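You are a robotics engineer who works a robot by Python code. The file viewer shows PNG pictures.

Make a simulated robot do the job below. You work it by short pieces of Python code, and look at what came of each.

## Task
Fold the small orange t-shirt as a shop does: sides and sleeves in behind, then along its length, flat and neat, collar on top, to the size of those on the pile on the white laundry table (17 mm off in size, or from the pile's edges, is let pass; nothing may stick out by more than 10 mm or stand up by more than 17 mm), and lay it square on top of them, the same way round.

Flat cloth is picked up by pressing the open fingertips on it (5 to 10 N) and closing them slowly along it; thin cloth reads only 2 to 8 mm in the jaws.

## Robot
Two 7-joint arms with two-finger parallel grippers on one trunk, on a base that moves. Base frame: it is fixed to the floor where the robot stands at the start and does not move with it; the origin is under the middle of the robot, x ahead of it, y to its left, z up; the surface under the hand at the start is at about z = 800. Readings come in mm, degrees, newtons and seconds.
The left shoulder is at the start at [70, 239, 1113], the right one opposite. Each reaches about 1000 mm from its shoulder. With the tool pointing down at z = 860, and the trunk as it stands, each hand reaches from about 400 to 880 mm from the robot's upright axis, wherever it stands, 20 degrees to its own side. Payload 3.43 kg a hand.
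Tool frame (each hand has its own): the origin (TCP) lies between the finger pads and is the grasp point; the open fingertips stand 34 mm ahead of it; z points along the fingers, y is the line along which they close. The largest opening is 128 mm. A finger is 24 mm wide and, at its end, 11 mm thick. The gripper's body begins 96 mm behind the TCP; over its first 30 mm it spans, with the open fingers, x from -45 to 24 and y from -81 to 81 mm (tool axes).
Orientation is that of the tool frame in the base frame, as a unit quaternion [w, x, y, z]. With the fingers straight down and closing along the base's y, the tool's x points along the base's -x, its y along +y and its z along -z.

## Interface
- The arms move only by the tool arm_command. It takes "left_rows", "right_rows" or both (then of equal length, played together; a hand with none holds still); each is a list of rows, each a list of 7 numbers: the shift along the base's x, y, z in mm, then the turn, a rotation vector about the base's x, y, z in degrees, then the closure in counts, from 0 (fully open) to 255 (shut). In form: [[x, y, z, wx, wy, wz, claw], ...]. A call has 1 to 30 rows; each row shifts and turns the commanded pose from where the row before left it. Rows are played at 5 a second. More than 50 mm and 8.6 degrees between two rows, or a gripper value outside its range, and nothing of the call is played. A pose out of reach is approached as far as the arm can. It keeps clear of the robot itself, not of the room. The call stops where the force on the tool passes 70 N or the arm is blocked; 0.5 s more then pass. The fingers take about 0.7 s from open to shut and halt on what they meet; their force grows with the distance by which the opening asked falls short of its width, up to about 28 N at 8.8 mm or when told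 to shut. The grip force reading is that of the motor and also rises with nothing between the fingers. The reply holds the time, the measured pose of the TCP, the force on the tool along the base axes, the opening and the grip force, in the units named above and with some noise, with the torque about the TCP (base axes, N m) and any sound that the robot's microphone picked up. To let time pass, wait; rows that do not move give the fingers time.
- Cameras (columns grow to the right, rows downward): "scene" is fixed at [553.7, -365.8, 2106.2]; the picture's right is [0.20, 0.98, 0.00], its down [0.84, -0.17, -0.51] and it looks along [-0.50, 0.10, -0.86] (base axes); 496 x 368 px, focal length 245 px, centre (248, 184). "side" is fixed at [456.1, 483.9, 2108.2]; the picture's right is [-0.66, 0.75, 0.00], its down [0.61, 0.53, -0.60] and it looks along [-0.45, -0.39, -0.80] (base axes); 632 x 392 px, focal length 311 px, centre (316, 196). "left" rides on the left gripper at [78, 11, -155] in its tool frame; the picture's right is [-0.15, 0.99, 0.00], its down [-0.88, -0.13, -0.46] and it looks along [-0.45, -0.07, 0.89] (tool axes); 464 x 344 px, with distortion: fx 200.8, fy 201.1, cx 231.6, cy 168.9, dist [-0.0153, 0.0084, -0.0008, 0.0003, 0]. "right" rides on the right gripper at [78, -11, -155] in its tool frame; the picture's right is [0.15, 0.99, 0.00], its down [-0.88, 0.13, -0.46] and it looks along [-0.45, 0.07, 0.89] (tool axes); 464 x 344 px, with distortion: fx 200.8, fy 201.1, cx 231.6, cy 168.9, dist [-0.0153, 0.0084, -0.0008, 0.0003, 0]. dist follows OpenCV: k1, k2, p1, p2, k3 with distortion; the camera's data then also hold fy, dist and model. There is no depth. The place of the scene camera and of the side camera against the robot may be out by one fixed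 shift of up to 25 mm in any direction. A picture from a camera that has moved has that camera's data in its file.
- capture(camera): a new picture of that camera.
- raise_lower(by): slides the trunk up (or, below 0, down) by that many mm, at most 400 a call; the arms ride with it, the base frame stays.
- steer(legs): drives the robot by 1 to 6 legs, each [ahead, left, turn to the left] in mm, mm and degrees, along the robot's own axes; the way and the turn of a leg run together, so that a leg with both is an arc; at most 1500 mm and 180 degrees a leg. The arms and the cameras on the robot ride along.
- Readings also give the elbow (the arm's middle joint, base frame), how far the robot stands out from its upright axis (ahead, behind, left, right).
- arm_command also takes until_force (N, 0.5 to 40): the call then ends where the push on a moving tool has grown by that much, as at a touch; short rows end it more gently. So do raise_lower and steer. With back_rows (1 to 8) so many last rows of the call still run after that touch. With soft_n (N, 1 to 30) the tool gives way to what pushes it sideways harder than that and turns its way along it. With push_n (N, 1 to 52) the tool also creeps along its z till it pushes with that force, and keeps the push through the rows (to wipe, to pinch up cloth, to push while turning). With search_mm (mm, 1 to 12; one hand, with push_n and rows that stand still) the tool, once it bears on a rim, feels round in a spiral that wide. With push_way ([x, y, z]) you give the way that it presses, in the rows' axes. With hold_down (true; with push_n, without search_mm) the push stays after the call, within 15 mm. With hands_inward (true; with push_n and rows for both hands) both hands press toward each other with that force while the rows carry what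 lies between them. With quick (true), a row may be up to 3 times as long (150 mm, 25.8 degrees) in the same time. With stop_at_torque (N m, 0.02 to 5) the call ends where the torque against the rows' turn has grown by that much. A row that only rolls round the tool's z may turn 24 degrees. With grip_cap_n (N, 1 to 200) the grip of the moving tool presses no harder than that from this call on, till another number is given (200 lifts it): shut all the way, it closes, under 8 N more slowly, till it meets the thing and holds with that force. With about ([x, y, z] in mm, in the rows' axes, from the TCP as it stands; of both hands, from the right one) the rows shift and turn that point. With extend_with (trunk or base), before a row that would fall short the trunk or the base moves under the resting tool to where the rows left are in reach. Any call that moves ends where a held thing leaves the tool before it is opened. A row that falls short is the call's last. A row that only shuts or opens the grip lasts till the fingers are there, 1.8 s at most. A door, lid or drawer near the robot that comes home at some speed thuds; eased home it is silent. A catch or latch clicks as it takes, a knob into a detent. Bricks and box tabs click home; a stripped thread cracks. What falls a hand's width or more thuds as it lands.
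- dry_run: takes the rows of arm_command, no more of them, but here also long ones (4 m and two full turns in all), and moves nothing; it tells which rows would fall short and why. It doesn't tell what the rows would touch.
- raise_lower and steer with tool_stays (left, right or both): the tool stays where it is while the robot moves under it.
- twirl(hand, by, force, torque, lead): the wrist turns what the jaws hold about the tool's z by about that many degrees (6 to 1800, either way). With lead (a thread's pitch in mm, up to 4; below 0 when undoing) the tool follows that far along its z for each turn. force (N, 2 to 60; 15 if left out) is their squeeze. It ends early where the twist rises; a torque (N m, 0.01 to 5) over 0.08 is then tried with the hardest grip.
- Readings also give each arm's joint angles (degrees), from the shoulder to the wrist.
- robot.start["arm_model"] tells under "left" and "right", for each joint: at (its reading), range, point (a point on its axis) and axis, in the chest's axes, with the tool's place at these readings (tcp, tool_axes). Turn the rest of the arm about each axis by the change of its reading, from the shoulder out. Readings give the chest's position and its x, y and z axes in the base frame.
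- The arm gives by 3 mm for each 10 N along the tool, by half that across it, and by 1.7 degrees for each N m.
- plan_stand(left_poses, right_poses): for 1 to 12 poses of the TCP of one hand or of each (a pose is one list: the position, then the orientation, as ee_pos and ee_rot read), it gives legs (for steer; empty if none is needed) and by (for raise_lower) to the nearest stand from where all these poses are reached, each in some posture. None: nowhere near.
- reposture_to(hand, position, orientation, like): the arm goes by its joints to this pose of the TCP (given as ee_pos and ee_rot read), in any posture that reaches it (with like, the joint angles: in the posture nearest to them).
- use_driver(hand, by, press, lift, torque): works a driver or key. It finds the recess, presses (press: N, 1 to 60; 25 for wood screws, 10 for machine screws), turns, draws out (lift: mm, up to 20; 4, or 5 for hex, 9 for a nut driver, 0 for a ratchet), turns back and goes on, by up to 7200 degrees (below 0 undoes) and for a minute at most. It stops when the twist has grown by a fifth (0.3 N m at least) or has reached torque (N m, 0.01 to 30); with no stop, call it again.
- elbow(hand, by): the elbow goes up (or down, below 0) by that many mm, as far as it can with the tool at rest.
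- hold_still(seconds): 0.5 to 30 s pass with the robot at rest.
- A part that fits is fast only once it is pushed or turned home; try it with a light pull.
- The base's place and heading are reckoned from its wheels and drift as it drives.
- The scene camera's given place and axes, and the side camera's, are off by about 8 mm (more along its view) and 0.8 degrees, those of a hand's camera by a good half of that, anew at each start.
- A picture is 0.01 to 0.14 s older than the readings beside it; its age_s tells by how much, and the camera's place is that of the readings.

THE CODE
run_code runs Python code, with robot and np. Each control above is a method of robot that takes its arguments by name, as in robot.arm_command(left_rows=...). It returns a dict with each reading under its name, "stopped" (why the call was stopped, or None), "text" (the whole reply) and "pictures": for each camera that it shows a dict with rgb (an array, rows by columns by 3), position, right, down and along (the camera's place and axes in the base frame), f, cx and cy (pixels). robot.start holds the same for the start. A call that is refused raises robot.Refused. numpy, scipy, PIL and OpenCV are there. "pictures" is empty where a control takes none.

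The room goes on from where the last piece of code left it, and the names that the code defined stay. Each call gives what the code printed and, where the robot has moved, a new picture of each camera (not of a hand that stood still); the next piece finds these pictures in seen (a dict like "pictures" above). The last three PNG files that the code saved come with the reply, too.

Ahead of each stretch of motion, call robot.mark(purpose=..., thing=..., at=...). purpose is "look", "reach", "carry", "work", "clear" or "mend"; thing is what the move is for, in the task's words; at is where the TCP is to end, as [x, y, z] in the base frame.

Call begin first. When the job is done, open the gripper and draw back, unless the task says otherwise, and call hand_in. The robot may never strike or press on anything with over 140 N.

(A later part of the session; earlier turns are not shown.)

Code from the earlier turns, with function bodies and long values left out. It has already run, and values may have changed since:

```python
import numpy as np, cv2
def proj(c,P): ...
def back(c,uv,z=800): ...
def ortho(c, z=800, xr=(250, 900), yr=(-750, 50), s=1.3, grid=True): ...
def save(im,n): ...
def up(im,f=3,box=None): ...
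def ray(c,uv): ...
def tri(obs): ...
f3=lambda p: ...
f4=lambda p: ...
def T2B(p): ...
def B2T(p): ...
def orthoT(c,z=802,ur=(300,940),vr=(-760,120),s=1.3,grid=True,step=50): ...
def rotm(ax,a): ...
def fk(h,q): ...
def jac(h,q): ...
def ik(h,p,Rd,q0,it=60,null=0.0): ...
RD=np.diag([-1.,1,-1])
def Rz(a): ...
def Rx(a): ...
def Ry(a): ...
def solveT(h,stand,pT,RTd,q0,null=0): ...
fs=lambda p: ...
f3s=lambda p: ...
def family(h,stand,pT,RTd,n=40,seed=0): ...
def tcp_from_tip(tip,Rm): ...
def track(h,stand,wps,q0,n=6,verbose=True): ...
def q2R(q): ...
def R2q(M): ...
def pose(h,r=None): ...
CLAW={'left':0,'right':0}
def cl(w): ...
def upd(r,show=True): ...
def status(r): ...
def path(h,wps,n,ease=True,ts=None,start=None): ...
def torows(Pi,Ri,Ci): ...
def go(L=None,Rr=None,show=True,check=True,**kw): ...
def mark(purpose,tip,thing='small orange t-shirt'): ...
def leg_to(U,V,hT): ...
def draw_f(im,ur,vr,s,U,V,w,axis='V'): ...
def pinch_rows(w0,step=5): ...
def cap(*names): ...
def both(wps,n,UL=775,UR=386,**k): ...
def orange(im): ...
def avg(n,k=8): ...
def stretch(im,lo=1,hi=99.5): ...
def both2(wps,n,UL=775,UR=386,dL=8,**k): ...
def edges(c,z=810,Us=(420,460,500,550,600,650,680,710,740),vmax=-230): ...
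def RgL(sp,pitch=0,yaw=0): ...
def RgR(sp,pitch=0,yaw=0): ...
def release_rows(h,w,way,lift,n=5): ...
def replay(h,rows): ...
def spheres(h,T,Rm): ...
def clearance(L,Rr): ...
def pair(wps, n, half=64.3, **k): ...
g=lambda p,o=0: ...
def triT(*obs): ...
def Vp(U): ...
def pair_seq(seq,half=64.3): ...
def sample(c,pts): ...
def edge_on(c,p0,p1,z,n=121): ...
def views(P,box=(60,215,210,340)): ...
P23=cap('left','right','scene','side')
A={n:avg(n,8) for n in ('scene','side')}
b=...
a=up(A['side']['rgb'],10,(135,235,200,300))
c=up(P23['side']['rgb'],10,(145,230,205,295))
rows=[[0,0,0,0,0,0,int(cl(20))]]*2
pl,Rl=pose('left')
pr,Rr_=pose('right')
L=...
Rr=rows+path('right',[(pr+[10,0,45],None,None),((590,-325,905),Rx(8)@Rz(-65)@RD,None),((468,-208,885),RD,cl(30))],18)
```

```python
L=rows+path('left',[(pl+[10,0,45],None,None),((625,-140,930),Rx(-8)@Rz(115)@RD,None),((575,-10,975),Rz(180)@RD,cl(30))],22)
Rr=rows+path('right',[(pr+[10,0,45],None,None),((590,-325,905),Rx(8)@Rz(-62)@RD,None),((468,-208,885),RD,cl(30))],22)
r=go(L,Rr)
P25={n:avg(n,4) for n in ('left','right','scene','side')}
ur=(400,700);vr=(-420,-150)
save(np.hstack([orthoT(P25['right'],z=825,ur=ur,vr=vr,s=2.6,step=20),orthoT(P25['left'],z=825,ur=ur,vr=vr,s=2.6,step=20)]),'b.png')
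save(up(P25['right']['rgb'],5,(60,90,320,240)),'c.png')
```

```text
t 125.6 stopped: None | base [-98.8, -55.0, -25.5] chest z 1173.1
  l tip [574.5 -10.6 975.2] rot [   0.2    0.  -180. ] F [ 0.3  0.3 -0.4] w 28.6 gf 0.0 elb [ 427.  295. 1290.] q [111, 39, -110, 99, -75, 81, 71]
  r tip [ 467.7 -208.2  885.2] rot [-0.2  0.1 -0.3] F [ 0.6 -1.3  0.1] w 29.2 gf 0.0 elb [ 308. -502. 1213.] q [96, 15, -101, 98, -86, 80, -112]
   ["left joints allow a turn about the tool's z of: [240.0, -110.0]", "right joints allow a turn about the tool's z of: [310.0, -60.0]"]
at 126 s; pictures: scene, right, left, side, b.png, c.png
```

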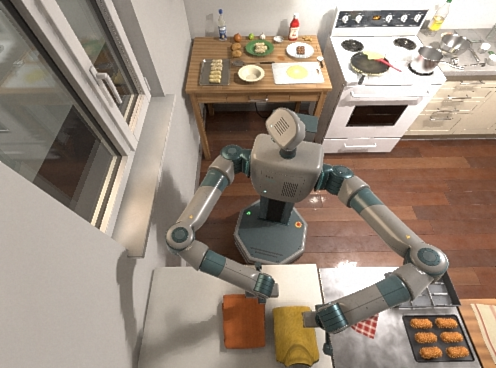

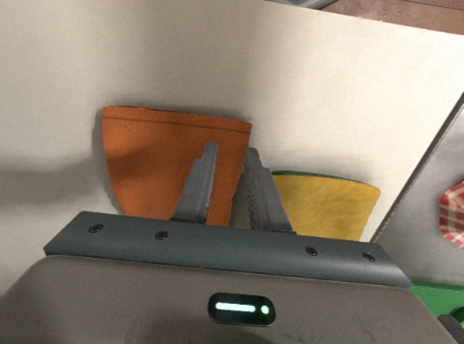

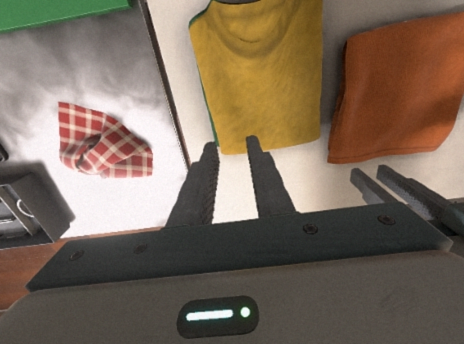

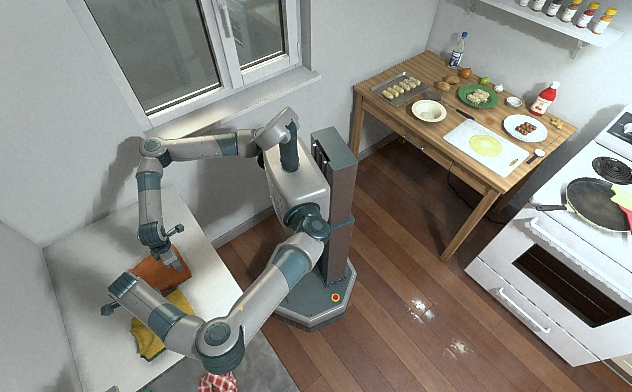

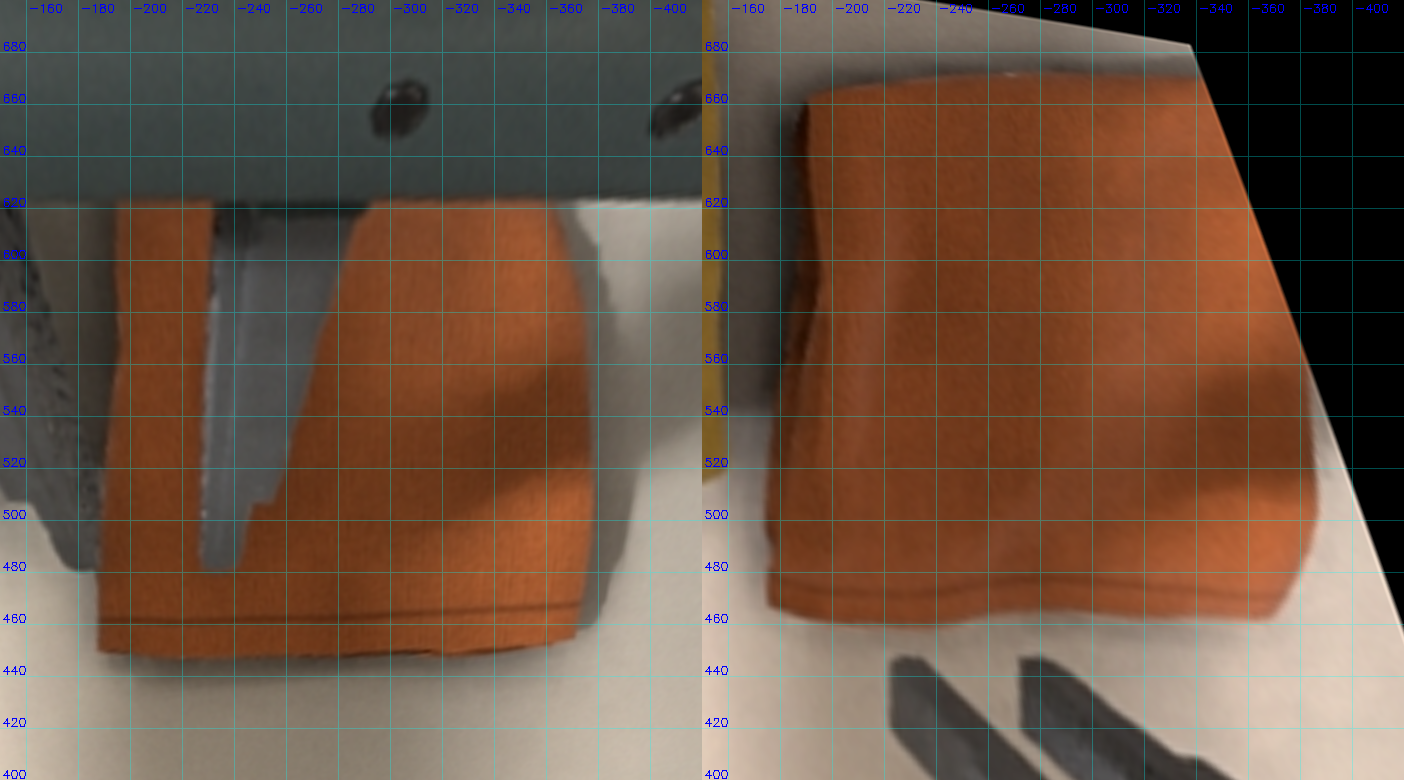

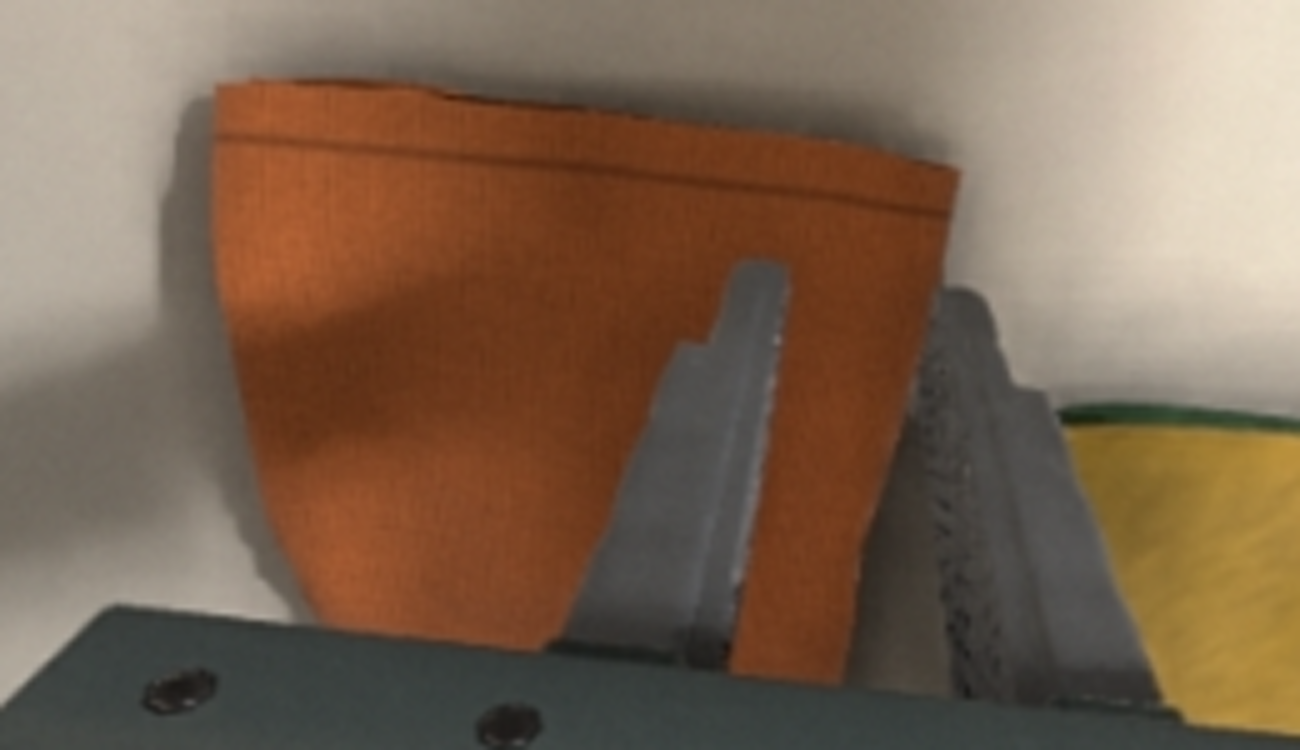

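```python
mark('mend',(462,-201,804))
r=go(None,path('right',[((462,-201,822),RD,cl(34))],6),show=False)
c=cap('right')['right']; ur=(430,530);vr=(-260,-150)
im=draw_f(orthoT(c,z=810,ur=ur,vr=vr,s=6,step=10),ur,vr,6,462,-201,34)
save(np.hstack([im,up(c['rgb'],6,(180,105,290,205))]),'b.png'); status(r)
```

```text
t 127.3 stopped: None | base [-98.8, -55.0, -25.5] chest z 1173.1
  l tip [574.6 -10.6 975.2] rot [   0.2    0.  -180. ] F [ 0.1  0.3 -0.7] w 28.6 gf 0.1 elb [ 427.  295. 1290.] q [111, 39, -110, 99, -75, 81, 71]
  r tip [ 462.  -201.1  821.7] rot [ 0.1 -0.1  0.2] F [ 0.3 -0.6  0.8] w 35.1 gf 0.0 elb [ 312. -497. 1173.] q [91, 14, -104, 98, -91, 76, -110]
   ["right joints allow a turn about the tool's z of: [280.0, -60.0]"]
at 127 s; pictures: scene, right, side, b.png
```

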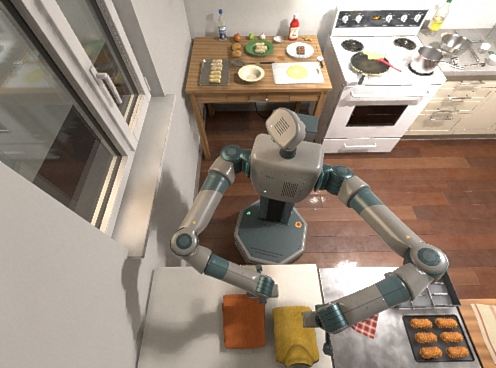

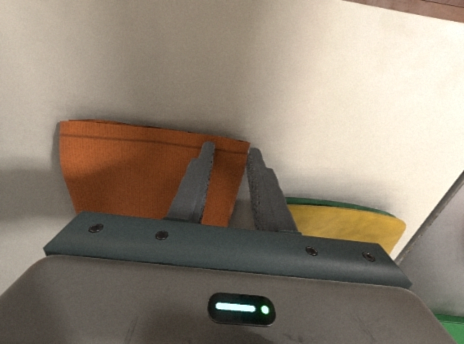

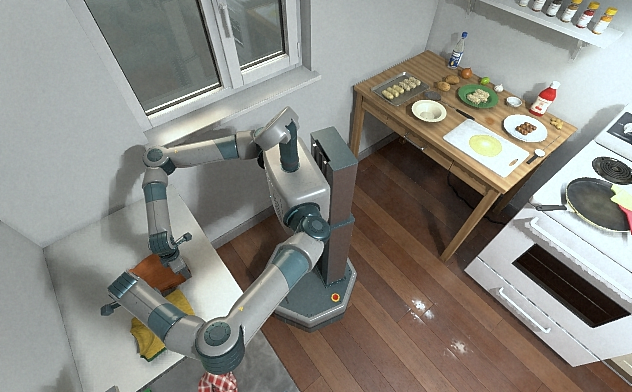

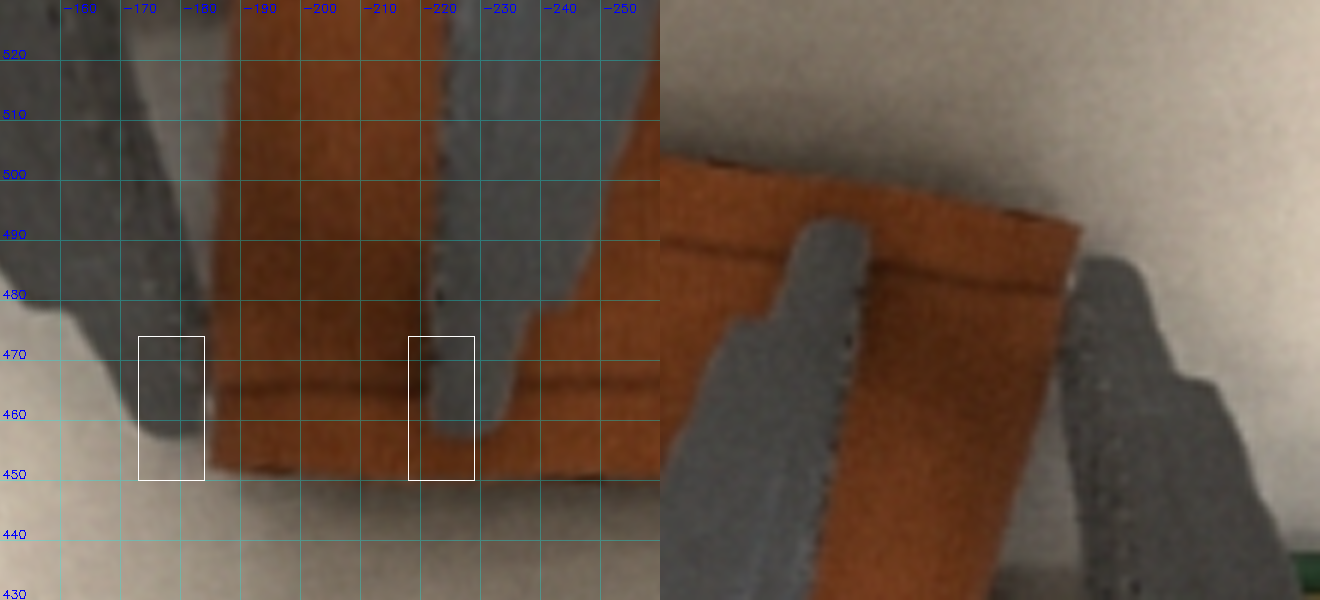

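```python
import inspect
print(pose('left')); print(pose('right'))
P=cap('scene','side','left','right')
from PIL import Image
for k in ('scene','left','right'):
    Image.fromarray(P[k]['rgb']).resize((P[k]['rgb'].shape[1]*2,P[k]['rgb'].shape[0]*2),Image.LANCZOS).save(f'/tmp/s_{k}.png')
```

```text
(array([574.6, -10.6, 975.2]), array([[ 1.,  0.,  0.],
       [ 0., -1.,  0.],
       [ 0., -0., -1.]]))
(array([ 462. , -201.1,  821.7]), array([[-1., -0.,  0.],
       [-0.,  1.,  0.],
       [-0.,  0., -1.]]))
at 127 s; pictures: s_scene.png, s_left.png, s_right.png
```

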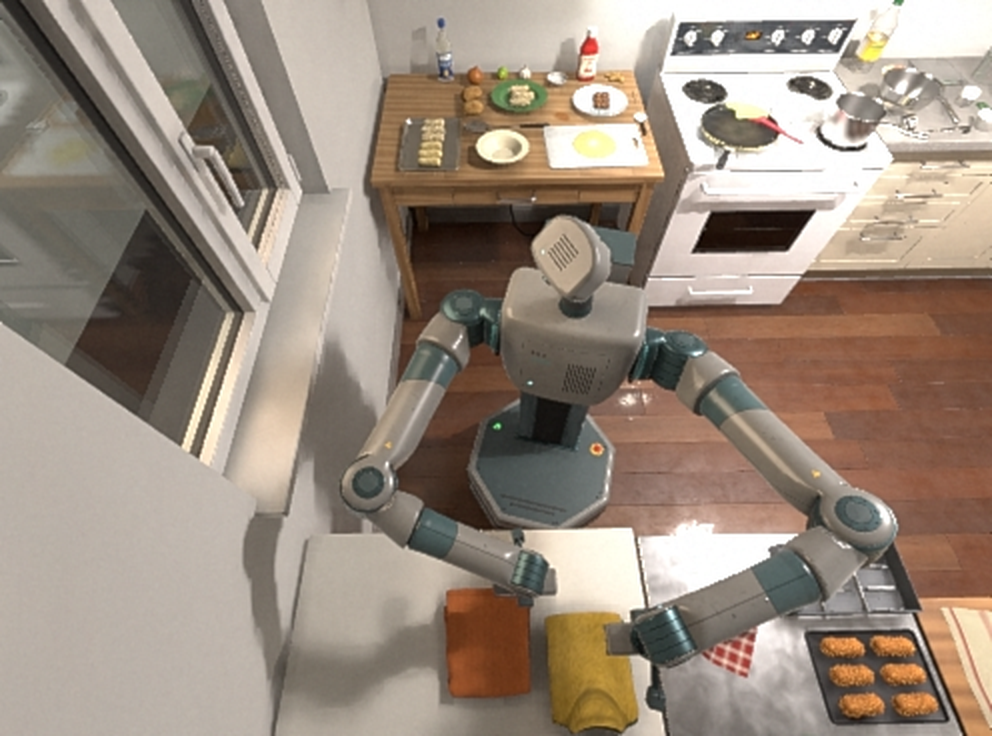

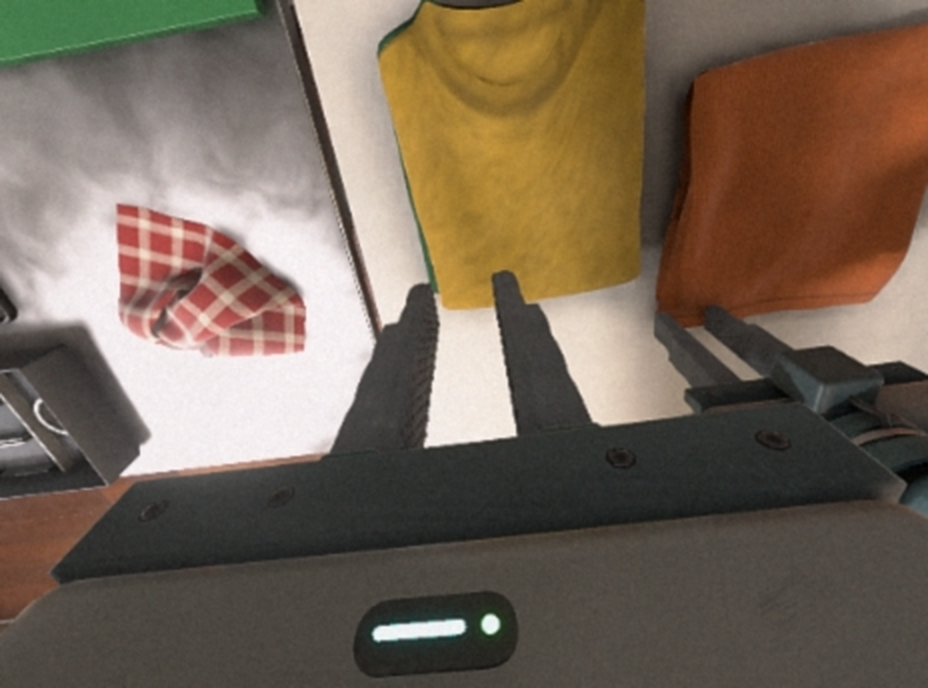

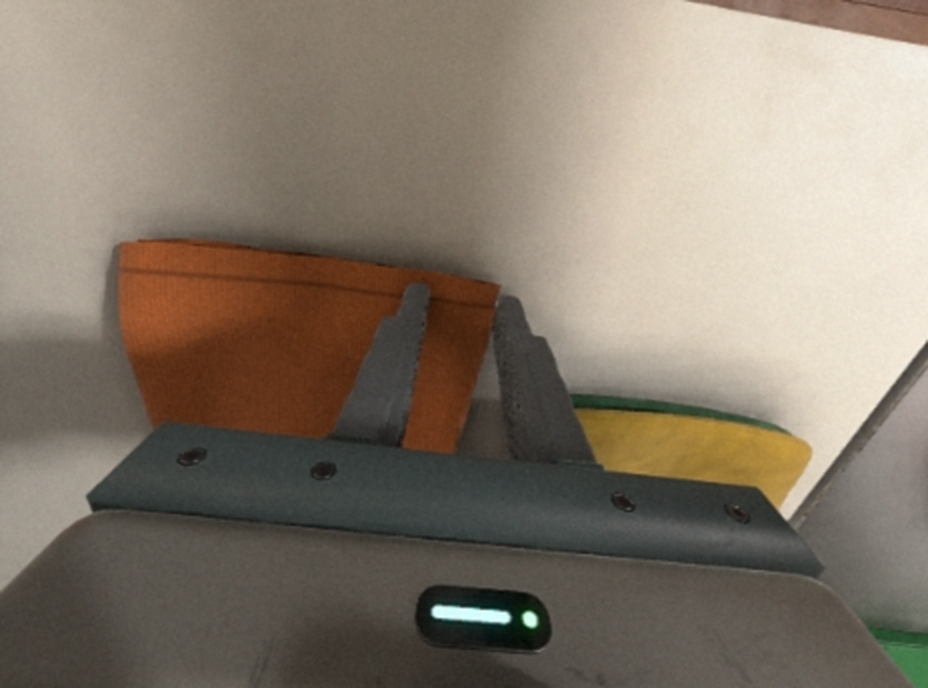

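```python
def pinch_rows(hs,w0):
    ws=[w0]*3+list(np.arange(w0-5,12,-5.))+[0,0]
    return [[0,0,0,0,0,0,int(cl(w)) if w>0 else 255] for w in ws]
mark('mend',(462,-201,802))
rows=path('right',[((462,-201,797),None,None)],7,ease=False)
r=go(Rr=rows,until_force=4.5)
print(pose('right')[0])
```

```text
t 129.2 stopped: stopped in row 7 (right hand): the force on the tool changed by as much as was asked; the commanded pose now lies on the row's line, as far along as the tool got | base [-98.8, -55.0, -25.5] chest z 1173.1
  l tip [574.6 -10.6 975.1] rot [   0.2    0.  -180. ] F [ 0.1  0.6 -0.1] w 28.6 gf 0.1 elb [ 428.  295. 1290.] q [111, 39, -110, 99, -75, 81, 71]
  r tip [ 462.3 -201.3  805.9] rot [-0.2 -0.1  0. ] F [-0.3 -1.4  2.5] w 34.6 gf 0.8 elb [ 313. -495. 1162.] q [90, 13, -104, 97, -93, 76, -110]
   ["right joints allow a turn about the tool's z of: [280.0, -60.0]", "stopped in row 7 (right hand): the force on the tool changed by as much as was asked; the commanded pose now lies on the row's line, as far along as the tool got"]
[ 462.3 -201.3  805.9]
at 129 s; pictures: scene, right, side
```

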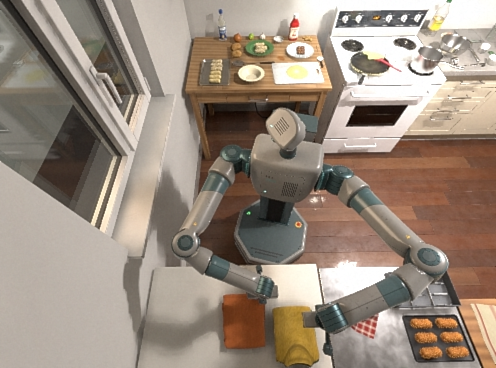

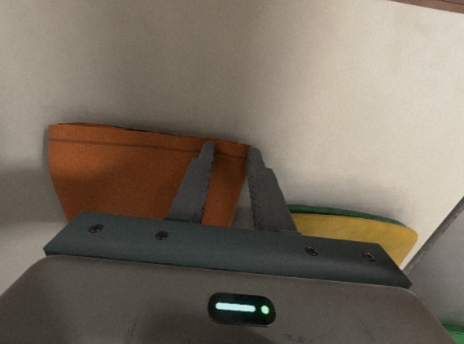

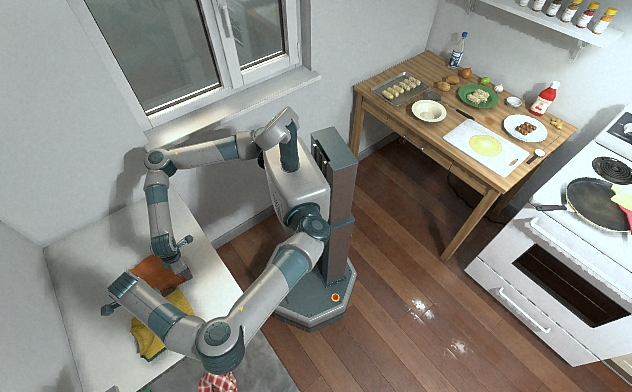

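```python
rows=pinch_rows('right',35)[1:]
print([x[6] for x in rows],CLAW)
for x in rows[:2]: x[6]=CLAW['right']
r=go(Rr=rows,check=False,push_n=7,push_way=[0,0,-1],grip_cap_n=24)
CLAW['right']=255
c=avg('right',4); save(up(c['rgb'],4,(120,90,340,230)),'/tmp/a.png')
```

```text
[185, 185, 195, 205, 215, 225, 255, 255] {'left': 195, 'right': 187}
t 131.4 stopped: None | base [-98.8, -55.0, -25.5] chest z 1173.2
  l tip [574.4 -10.4 975.4] rot [   0.2    0.  -180. ] F [ 0.2  0.6 -0.3] w 28.6 gf 0.0 elb [ 428.  295. 1290.] q [111, 39, -110, 99, -75, 81, 71]
  r tip [ 462.3 -200.8  805. ] rot [ 0.  -0.5  0. ] F [ 0.5 -0.5  6.4] w 4.6 gf 27.8 elb [ 312. -495. 1162.] q [90, 13, -104, 98, -93, 76, -110]
   ["right joints allow a turn about the tool's z of: [280.0, -60.0]"]
at 131 s; pictures: scene, right, side, a.png
```

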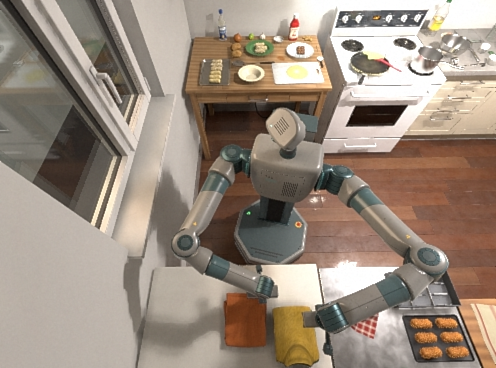

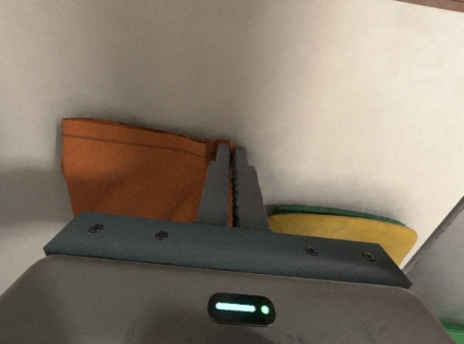

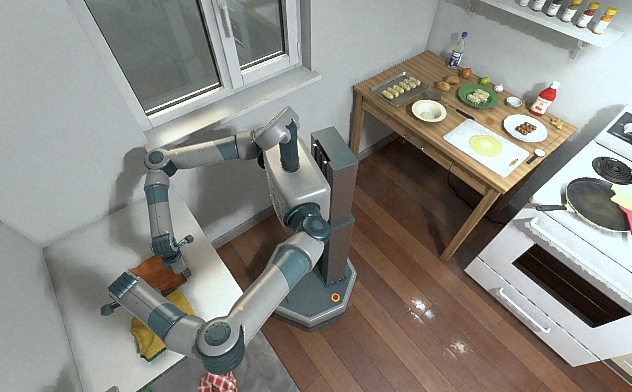

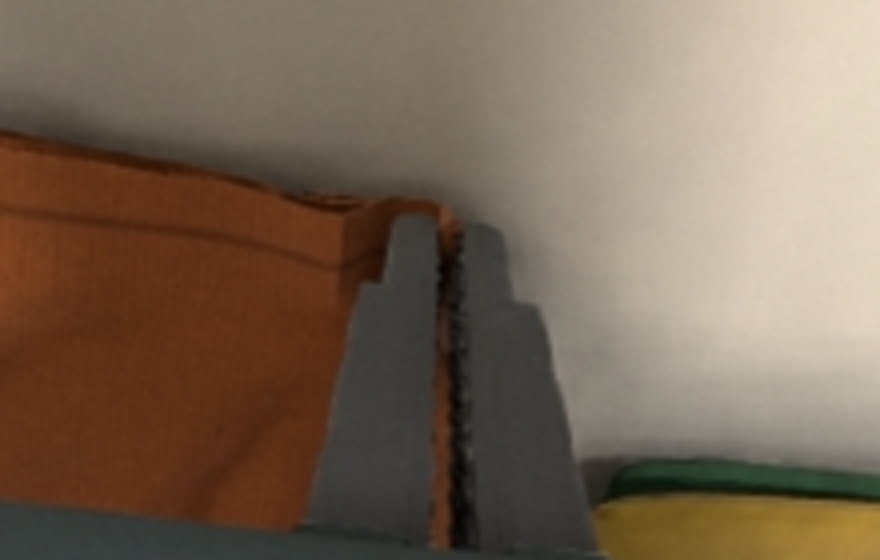

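```python
Rr=path('right',[((478,-205,865),RD,None),((555,-240,950),RD,None),((640,-285,988),RD,None)],13)
pL,RL=pose('left')
L=path('left',[((560,-30,965),None,None),((505,-125,905),None,int(cl(35)))],13,ts=np.array([0,0.45,1]))
print(clearance(L,Rr))
mark('mend',(640,-285,988))
r=go(L,Rr)
P={k:avg(k,4) for k in ('left','right','scene','side')}
save(np.hstack([up(P['left']['rgb'],2),up(P['right']['rgb'],2)]),'/tmp/a.png')
save(np.hstack([up(P['scene']['rgb'],5,(190,250,330,368)),up(P['side']['rgb'],5,(90,220,230,338))]),'/tmp/b.png')
```

```text
[85, 79, 71, 64, 60, 37, 17, 9, 20, 43, 49, 52, 58]
t 134.7 stopped: None | base [-98.8, -55.0, -25.5] chest z 1173.0
  l tip [ 504.7 -125.8  904.9] rot [  -0.   -0. -180.] F [0.2 0.2 0.5] w 34.6 gf 0.0 elb [ 458.  199. 1268.] q [105, 26, -111, 104, -80, 74, 89]
  r tip [ 640.  -285.2  985.9] rot [-0.1  0.3  0. ] F [-0.8 -1.1 -0.7] w 4.6 gf 27.8 elb [ 331. -430. 1240.] q [99, 4, -95, 50, -80, 92, -149]
   ["left joints allow a turn about the tool's z of: [260.0, -100.0]", "right joints allow a turn about the tool's z of: [330.0, -20.0]"]
at 135 s; pictures: scene, right, left, side, a.png, b.png
```

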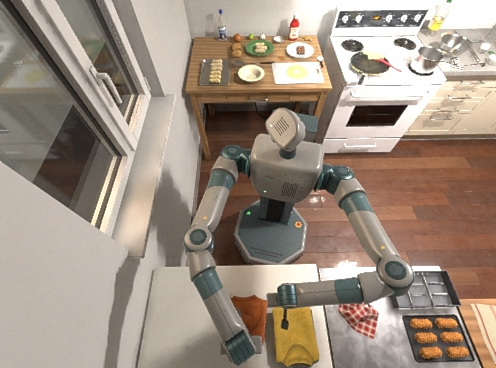

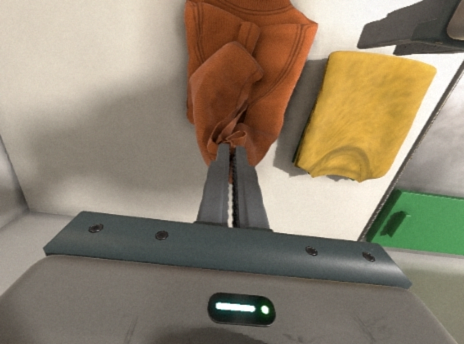

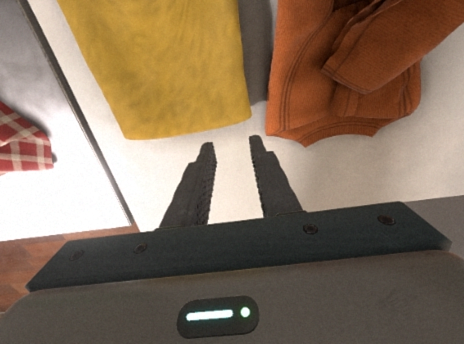

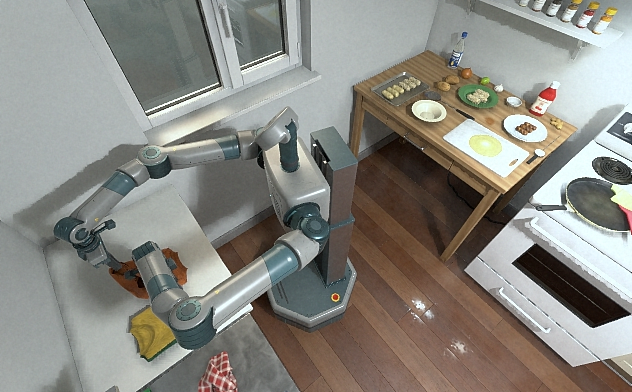

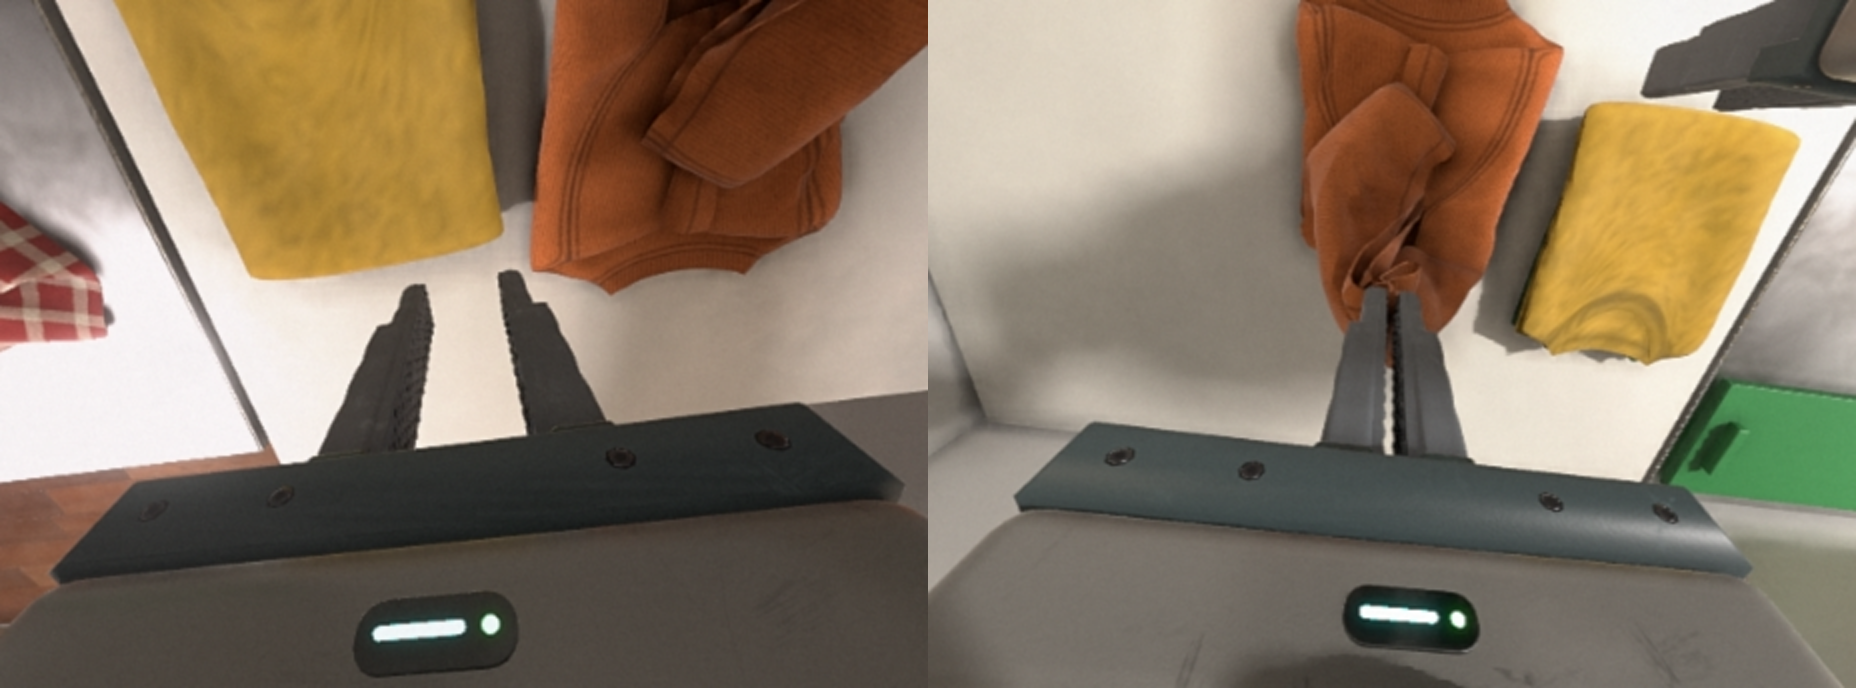

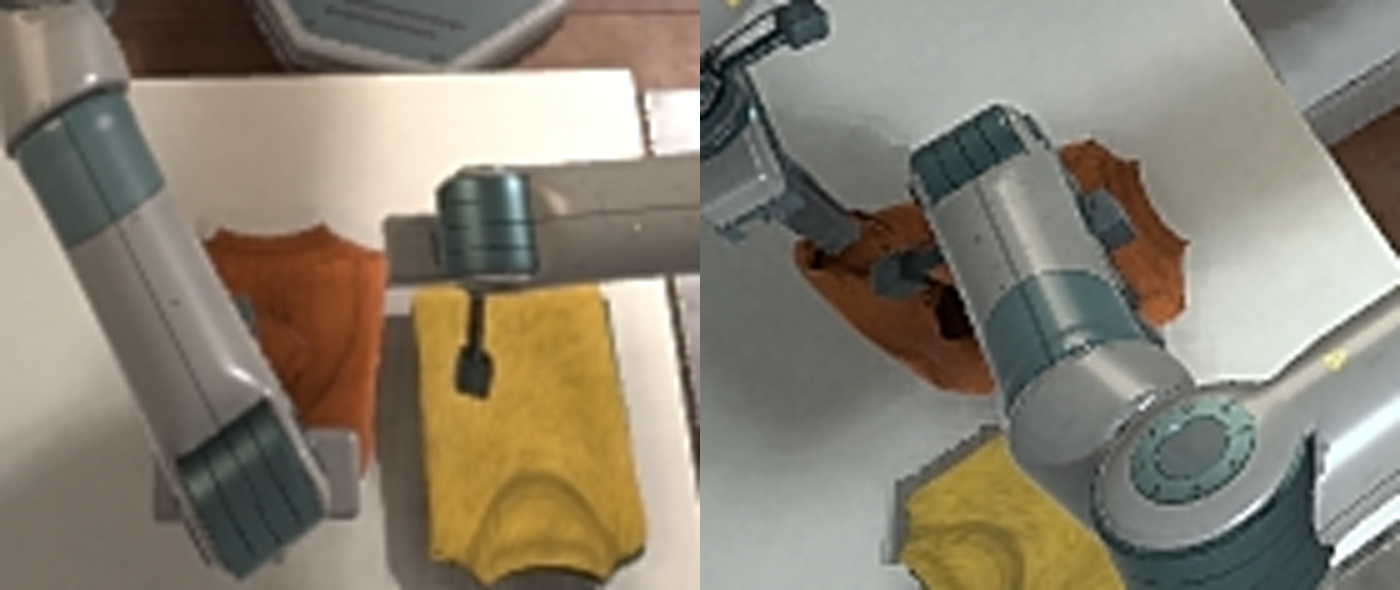

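```python
a=orthoT(P['left'],z=810,ur=(420,700),vr=(-420,-130),s=3,step=25)
b=orthoT(P['right'],z=810,ur=(420,700),vr=(-420,-130),s=3,step=25)
save(np.hstack([a,b]),'/tmp/a.png')
save(np.hstack([up(stretch(P['left']['rgb']),5,(250,0,430,160)),up(stretch(P['right']['rgb']),5,(170,0,330,160))]),'/tmp/b.png')
```

```text
at 135 s; pictures: a.png, b.png
```

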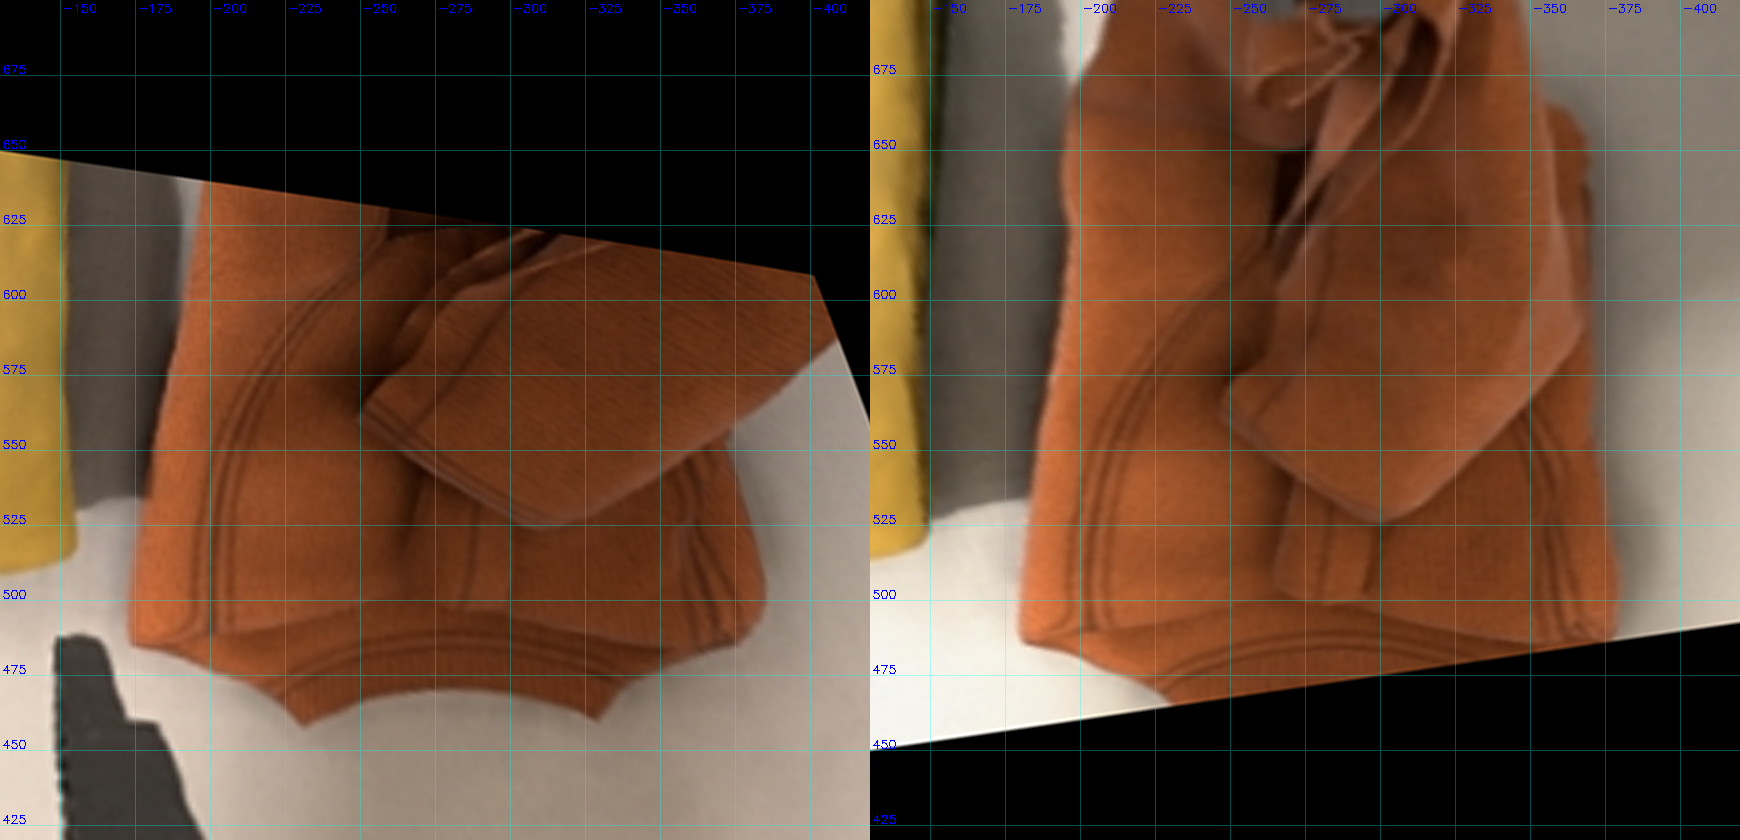

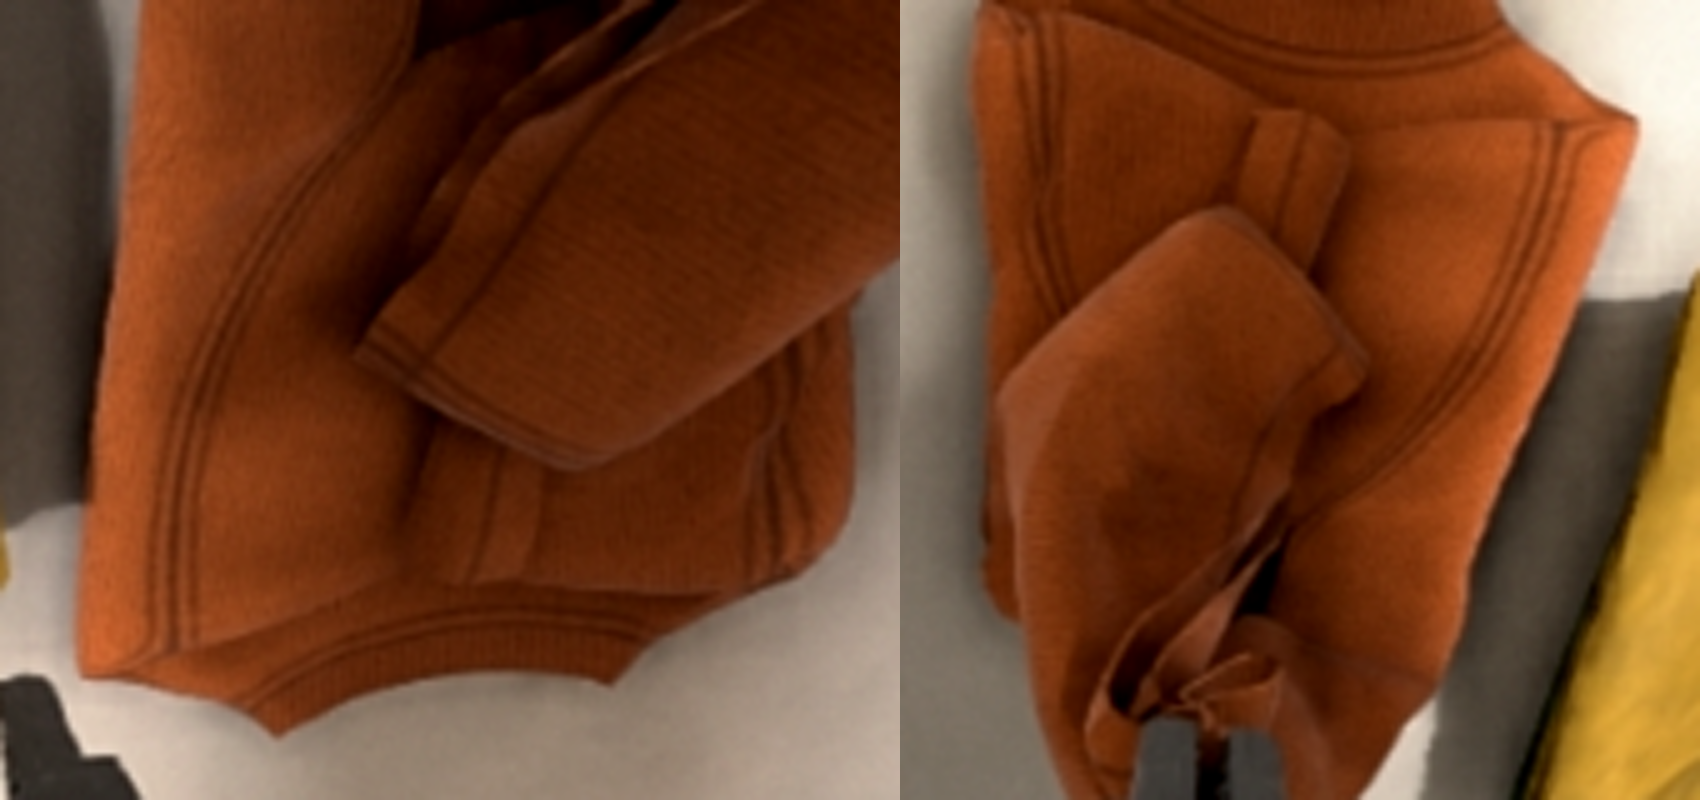

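```python
L=path('left',[((500,-176,862),None,None),((498,-191,824),None,None)],7)
Z=[[0,0,0,0,0,0,255]]*len(L)
cc=clearance(L,Z); print(cc)
if min(cc)>15:
    mark('mend',(498,-191,802))
    r=go(L=L)
    c=avg('left',4); save(up(c['rgb'],4,(130,40,350,210)),'/tmp/a.png')
    save(orthoT(c,z=810,ur=(420,620),vr=(-400,-130),s=3,step=25),'/tmp/b.png')
```

```text
[52, 46, 45, 50, 57, 59, 62]
t 136.7 stopped: None | base [-98.8, -55.0, -25.5] chest z 1173.0
  l tip [ 498.2 -190.8  824.5] rot [  -0.2    0.2 -179.8] F [-0.1  0.1  0.4] w 34.6 gf 0.1 elb [ 471.  127. 1215.] q [97, 17, -112, 96, -85, 69, 92]
  r tip [ 640.3 -285.8  985.3] rot [-0.   0.3  0. ] F [-0.8 -0.8 -0.3] w 4.6 gf 27.9 elb [ 331. -430. 1240.] q [99, 4, -95, 50, -80, 92, -149]
   ["left joints allow a turn about the tool's z of: [260.0, -80.0]"]
at 137 s; pictures: scene, left, side, a.png, b.png
```

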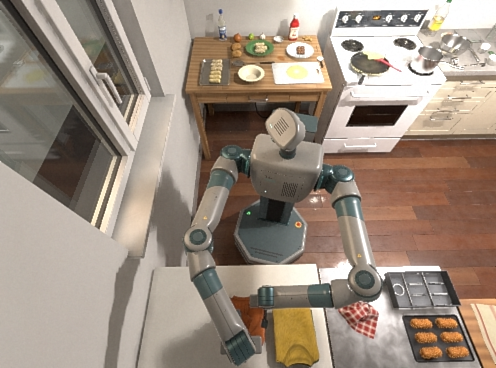

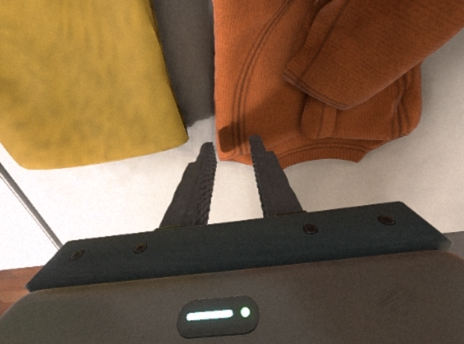

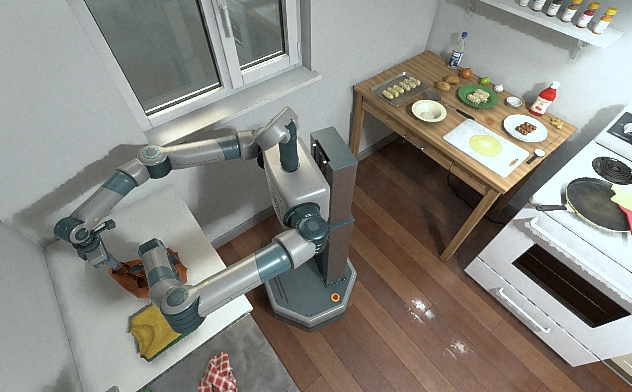

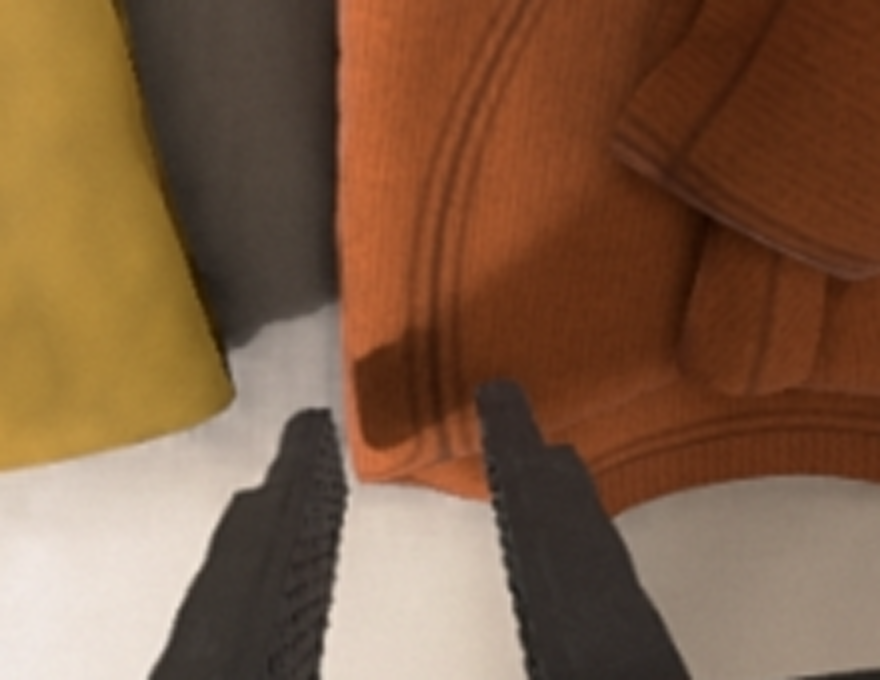

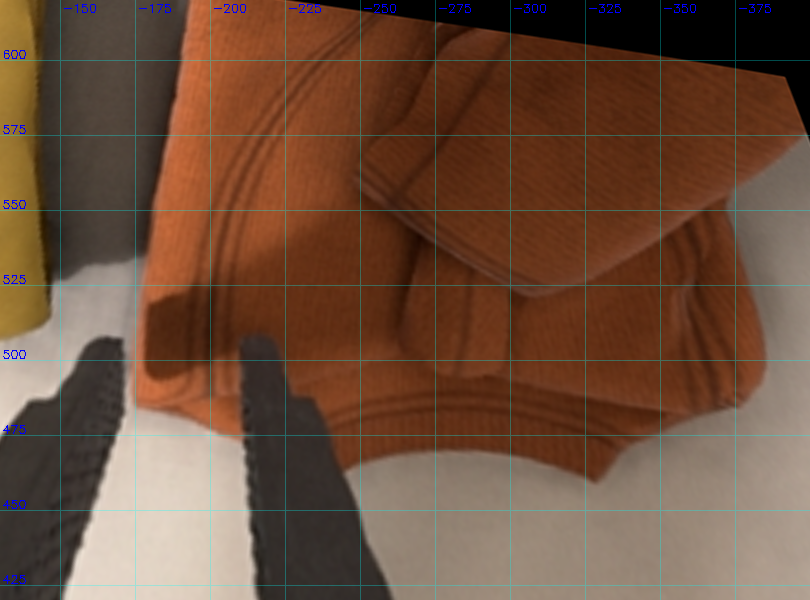

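```python
rows=path('left',[((498,-192.5,797),None,None)],7,ease=False)
r=go(L=rows,until_force=4.5)
z=pose('left')[0][2]
if 802<z<812:
    rows=pinch_rows('left',35)[1:]
    for x in rows[:2]: x[6]=CLAW['left']
    r=go(L=rows,check=False,push_n=7,push_way=[0,0,-1],grip_cap_n=24)
    CLAW['left']=255
c=avg('left',4); save(up(c['rgb'],4,(130,40,350,210)),'/tmp/a.png')
```

```text
t 139.1 stopped: stopped in row 7 (left hand): the force on the tool changed by as much as was asked; the commanded pose now lies on the row's line, as far along as the tool got | base [-98.8, -55.0, -25.5] chest z 1172.9
  l tip [ 498.  -192.5  805. ] rot [   0.    -0.2 -180. ] F [-0.3  1.1  2.5] w 34.6 gf 0.1 elb [ 471.  124. 1201.] q [96, 16, -113, 95, -87, 68, 92]
  r tip [ 640.4 -285.8  984.9] rot [-0.   0.3  0. ] F [-0.4 -0.7 -0.1] w 4.6 gf 27.9 elb [ 331. -430. 1239.] q [99, 4, -95, 50, -80, 92, -149]
   ["left joints allow a turn about the tool's z of: [260.0, -80.0]", "stopped in row 7 (left hand): the force on the tool changed by as much as was asked; the commanded pose now lies on the row's line, as far along as the tool got"]
t 141.4 stopped: None | base [-98.8, -54.9, -25.5] chest z 1173.0
  l tip [ 498.1 -192.7  804.8] rot [   0.3    0.2 -180. ] F [-0.6  1.3  7. ] w 4.6 gf 27.8 elb [ 471.  122. 1201.] q [96, 16, -113, 95, -87, 68, 92]
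  r tip [ 640.  -285.7  985.4] rot [-0.1  0.3  0. ] F [-0.5 -0.5 -0.6] w 4.6 gf 28.1 elb [ 331. -430. 1239.] q [99, 4, -95, 50, -80, 92, -149]
   ["left joints allow a turn about the tool's z of: [260.0, -80.0]"]
at 141 s; pictures: scene, left, side, a.png
```

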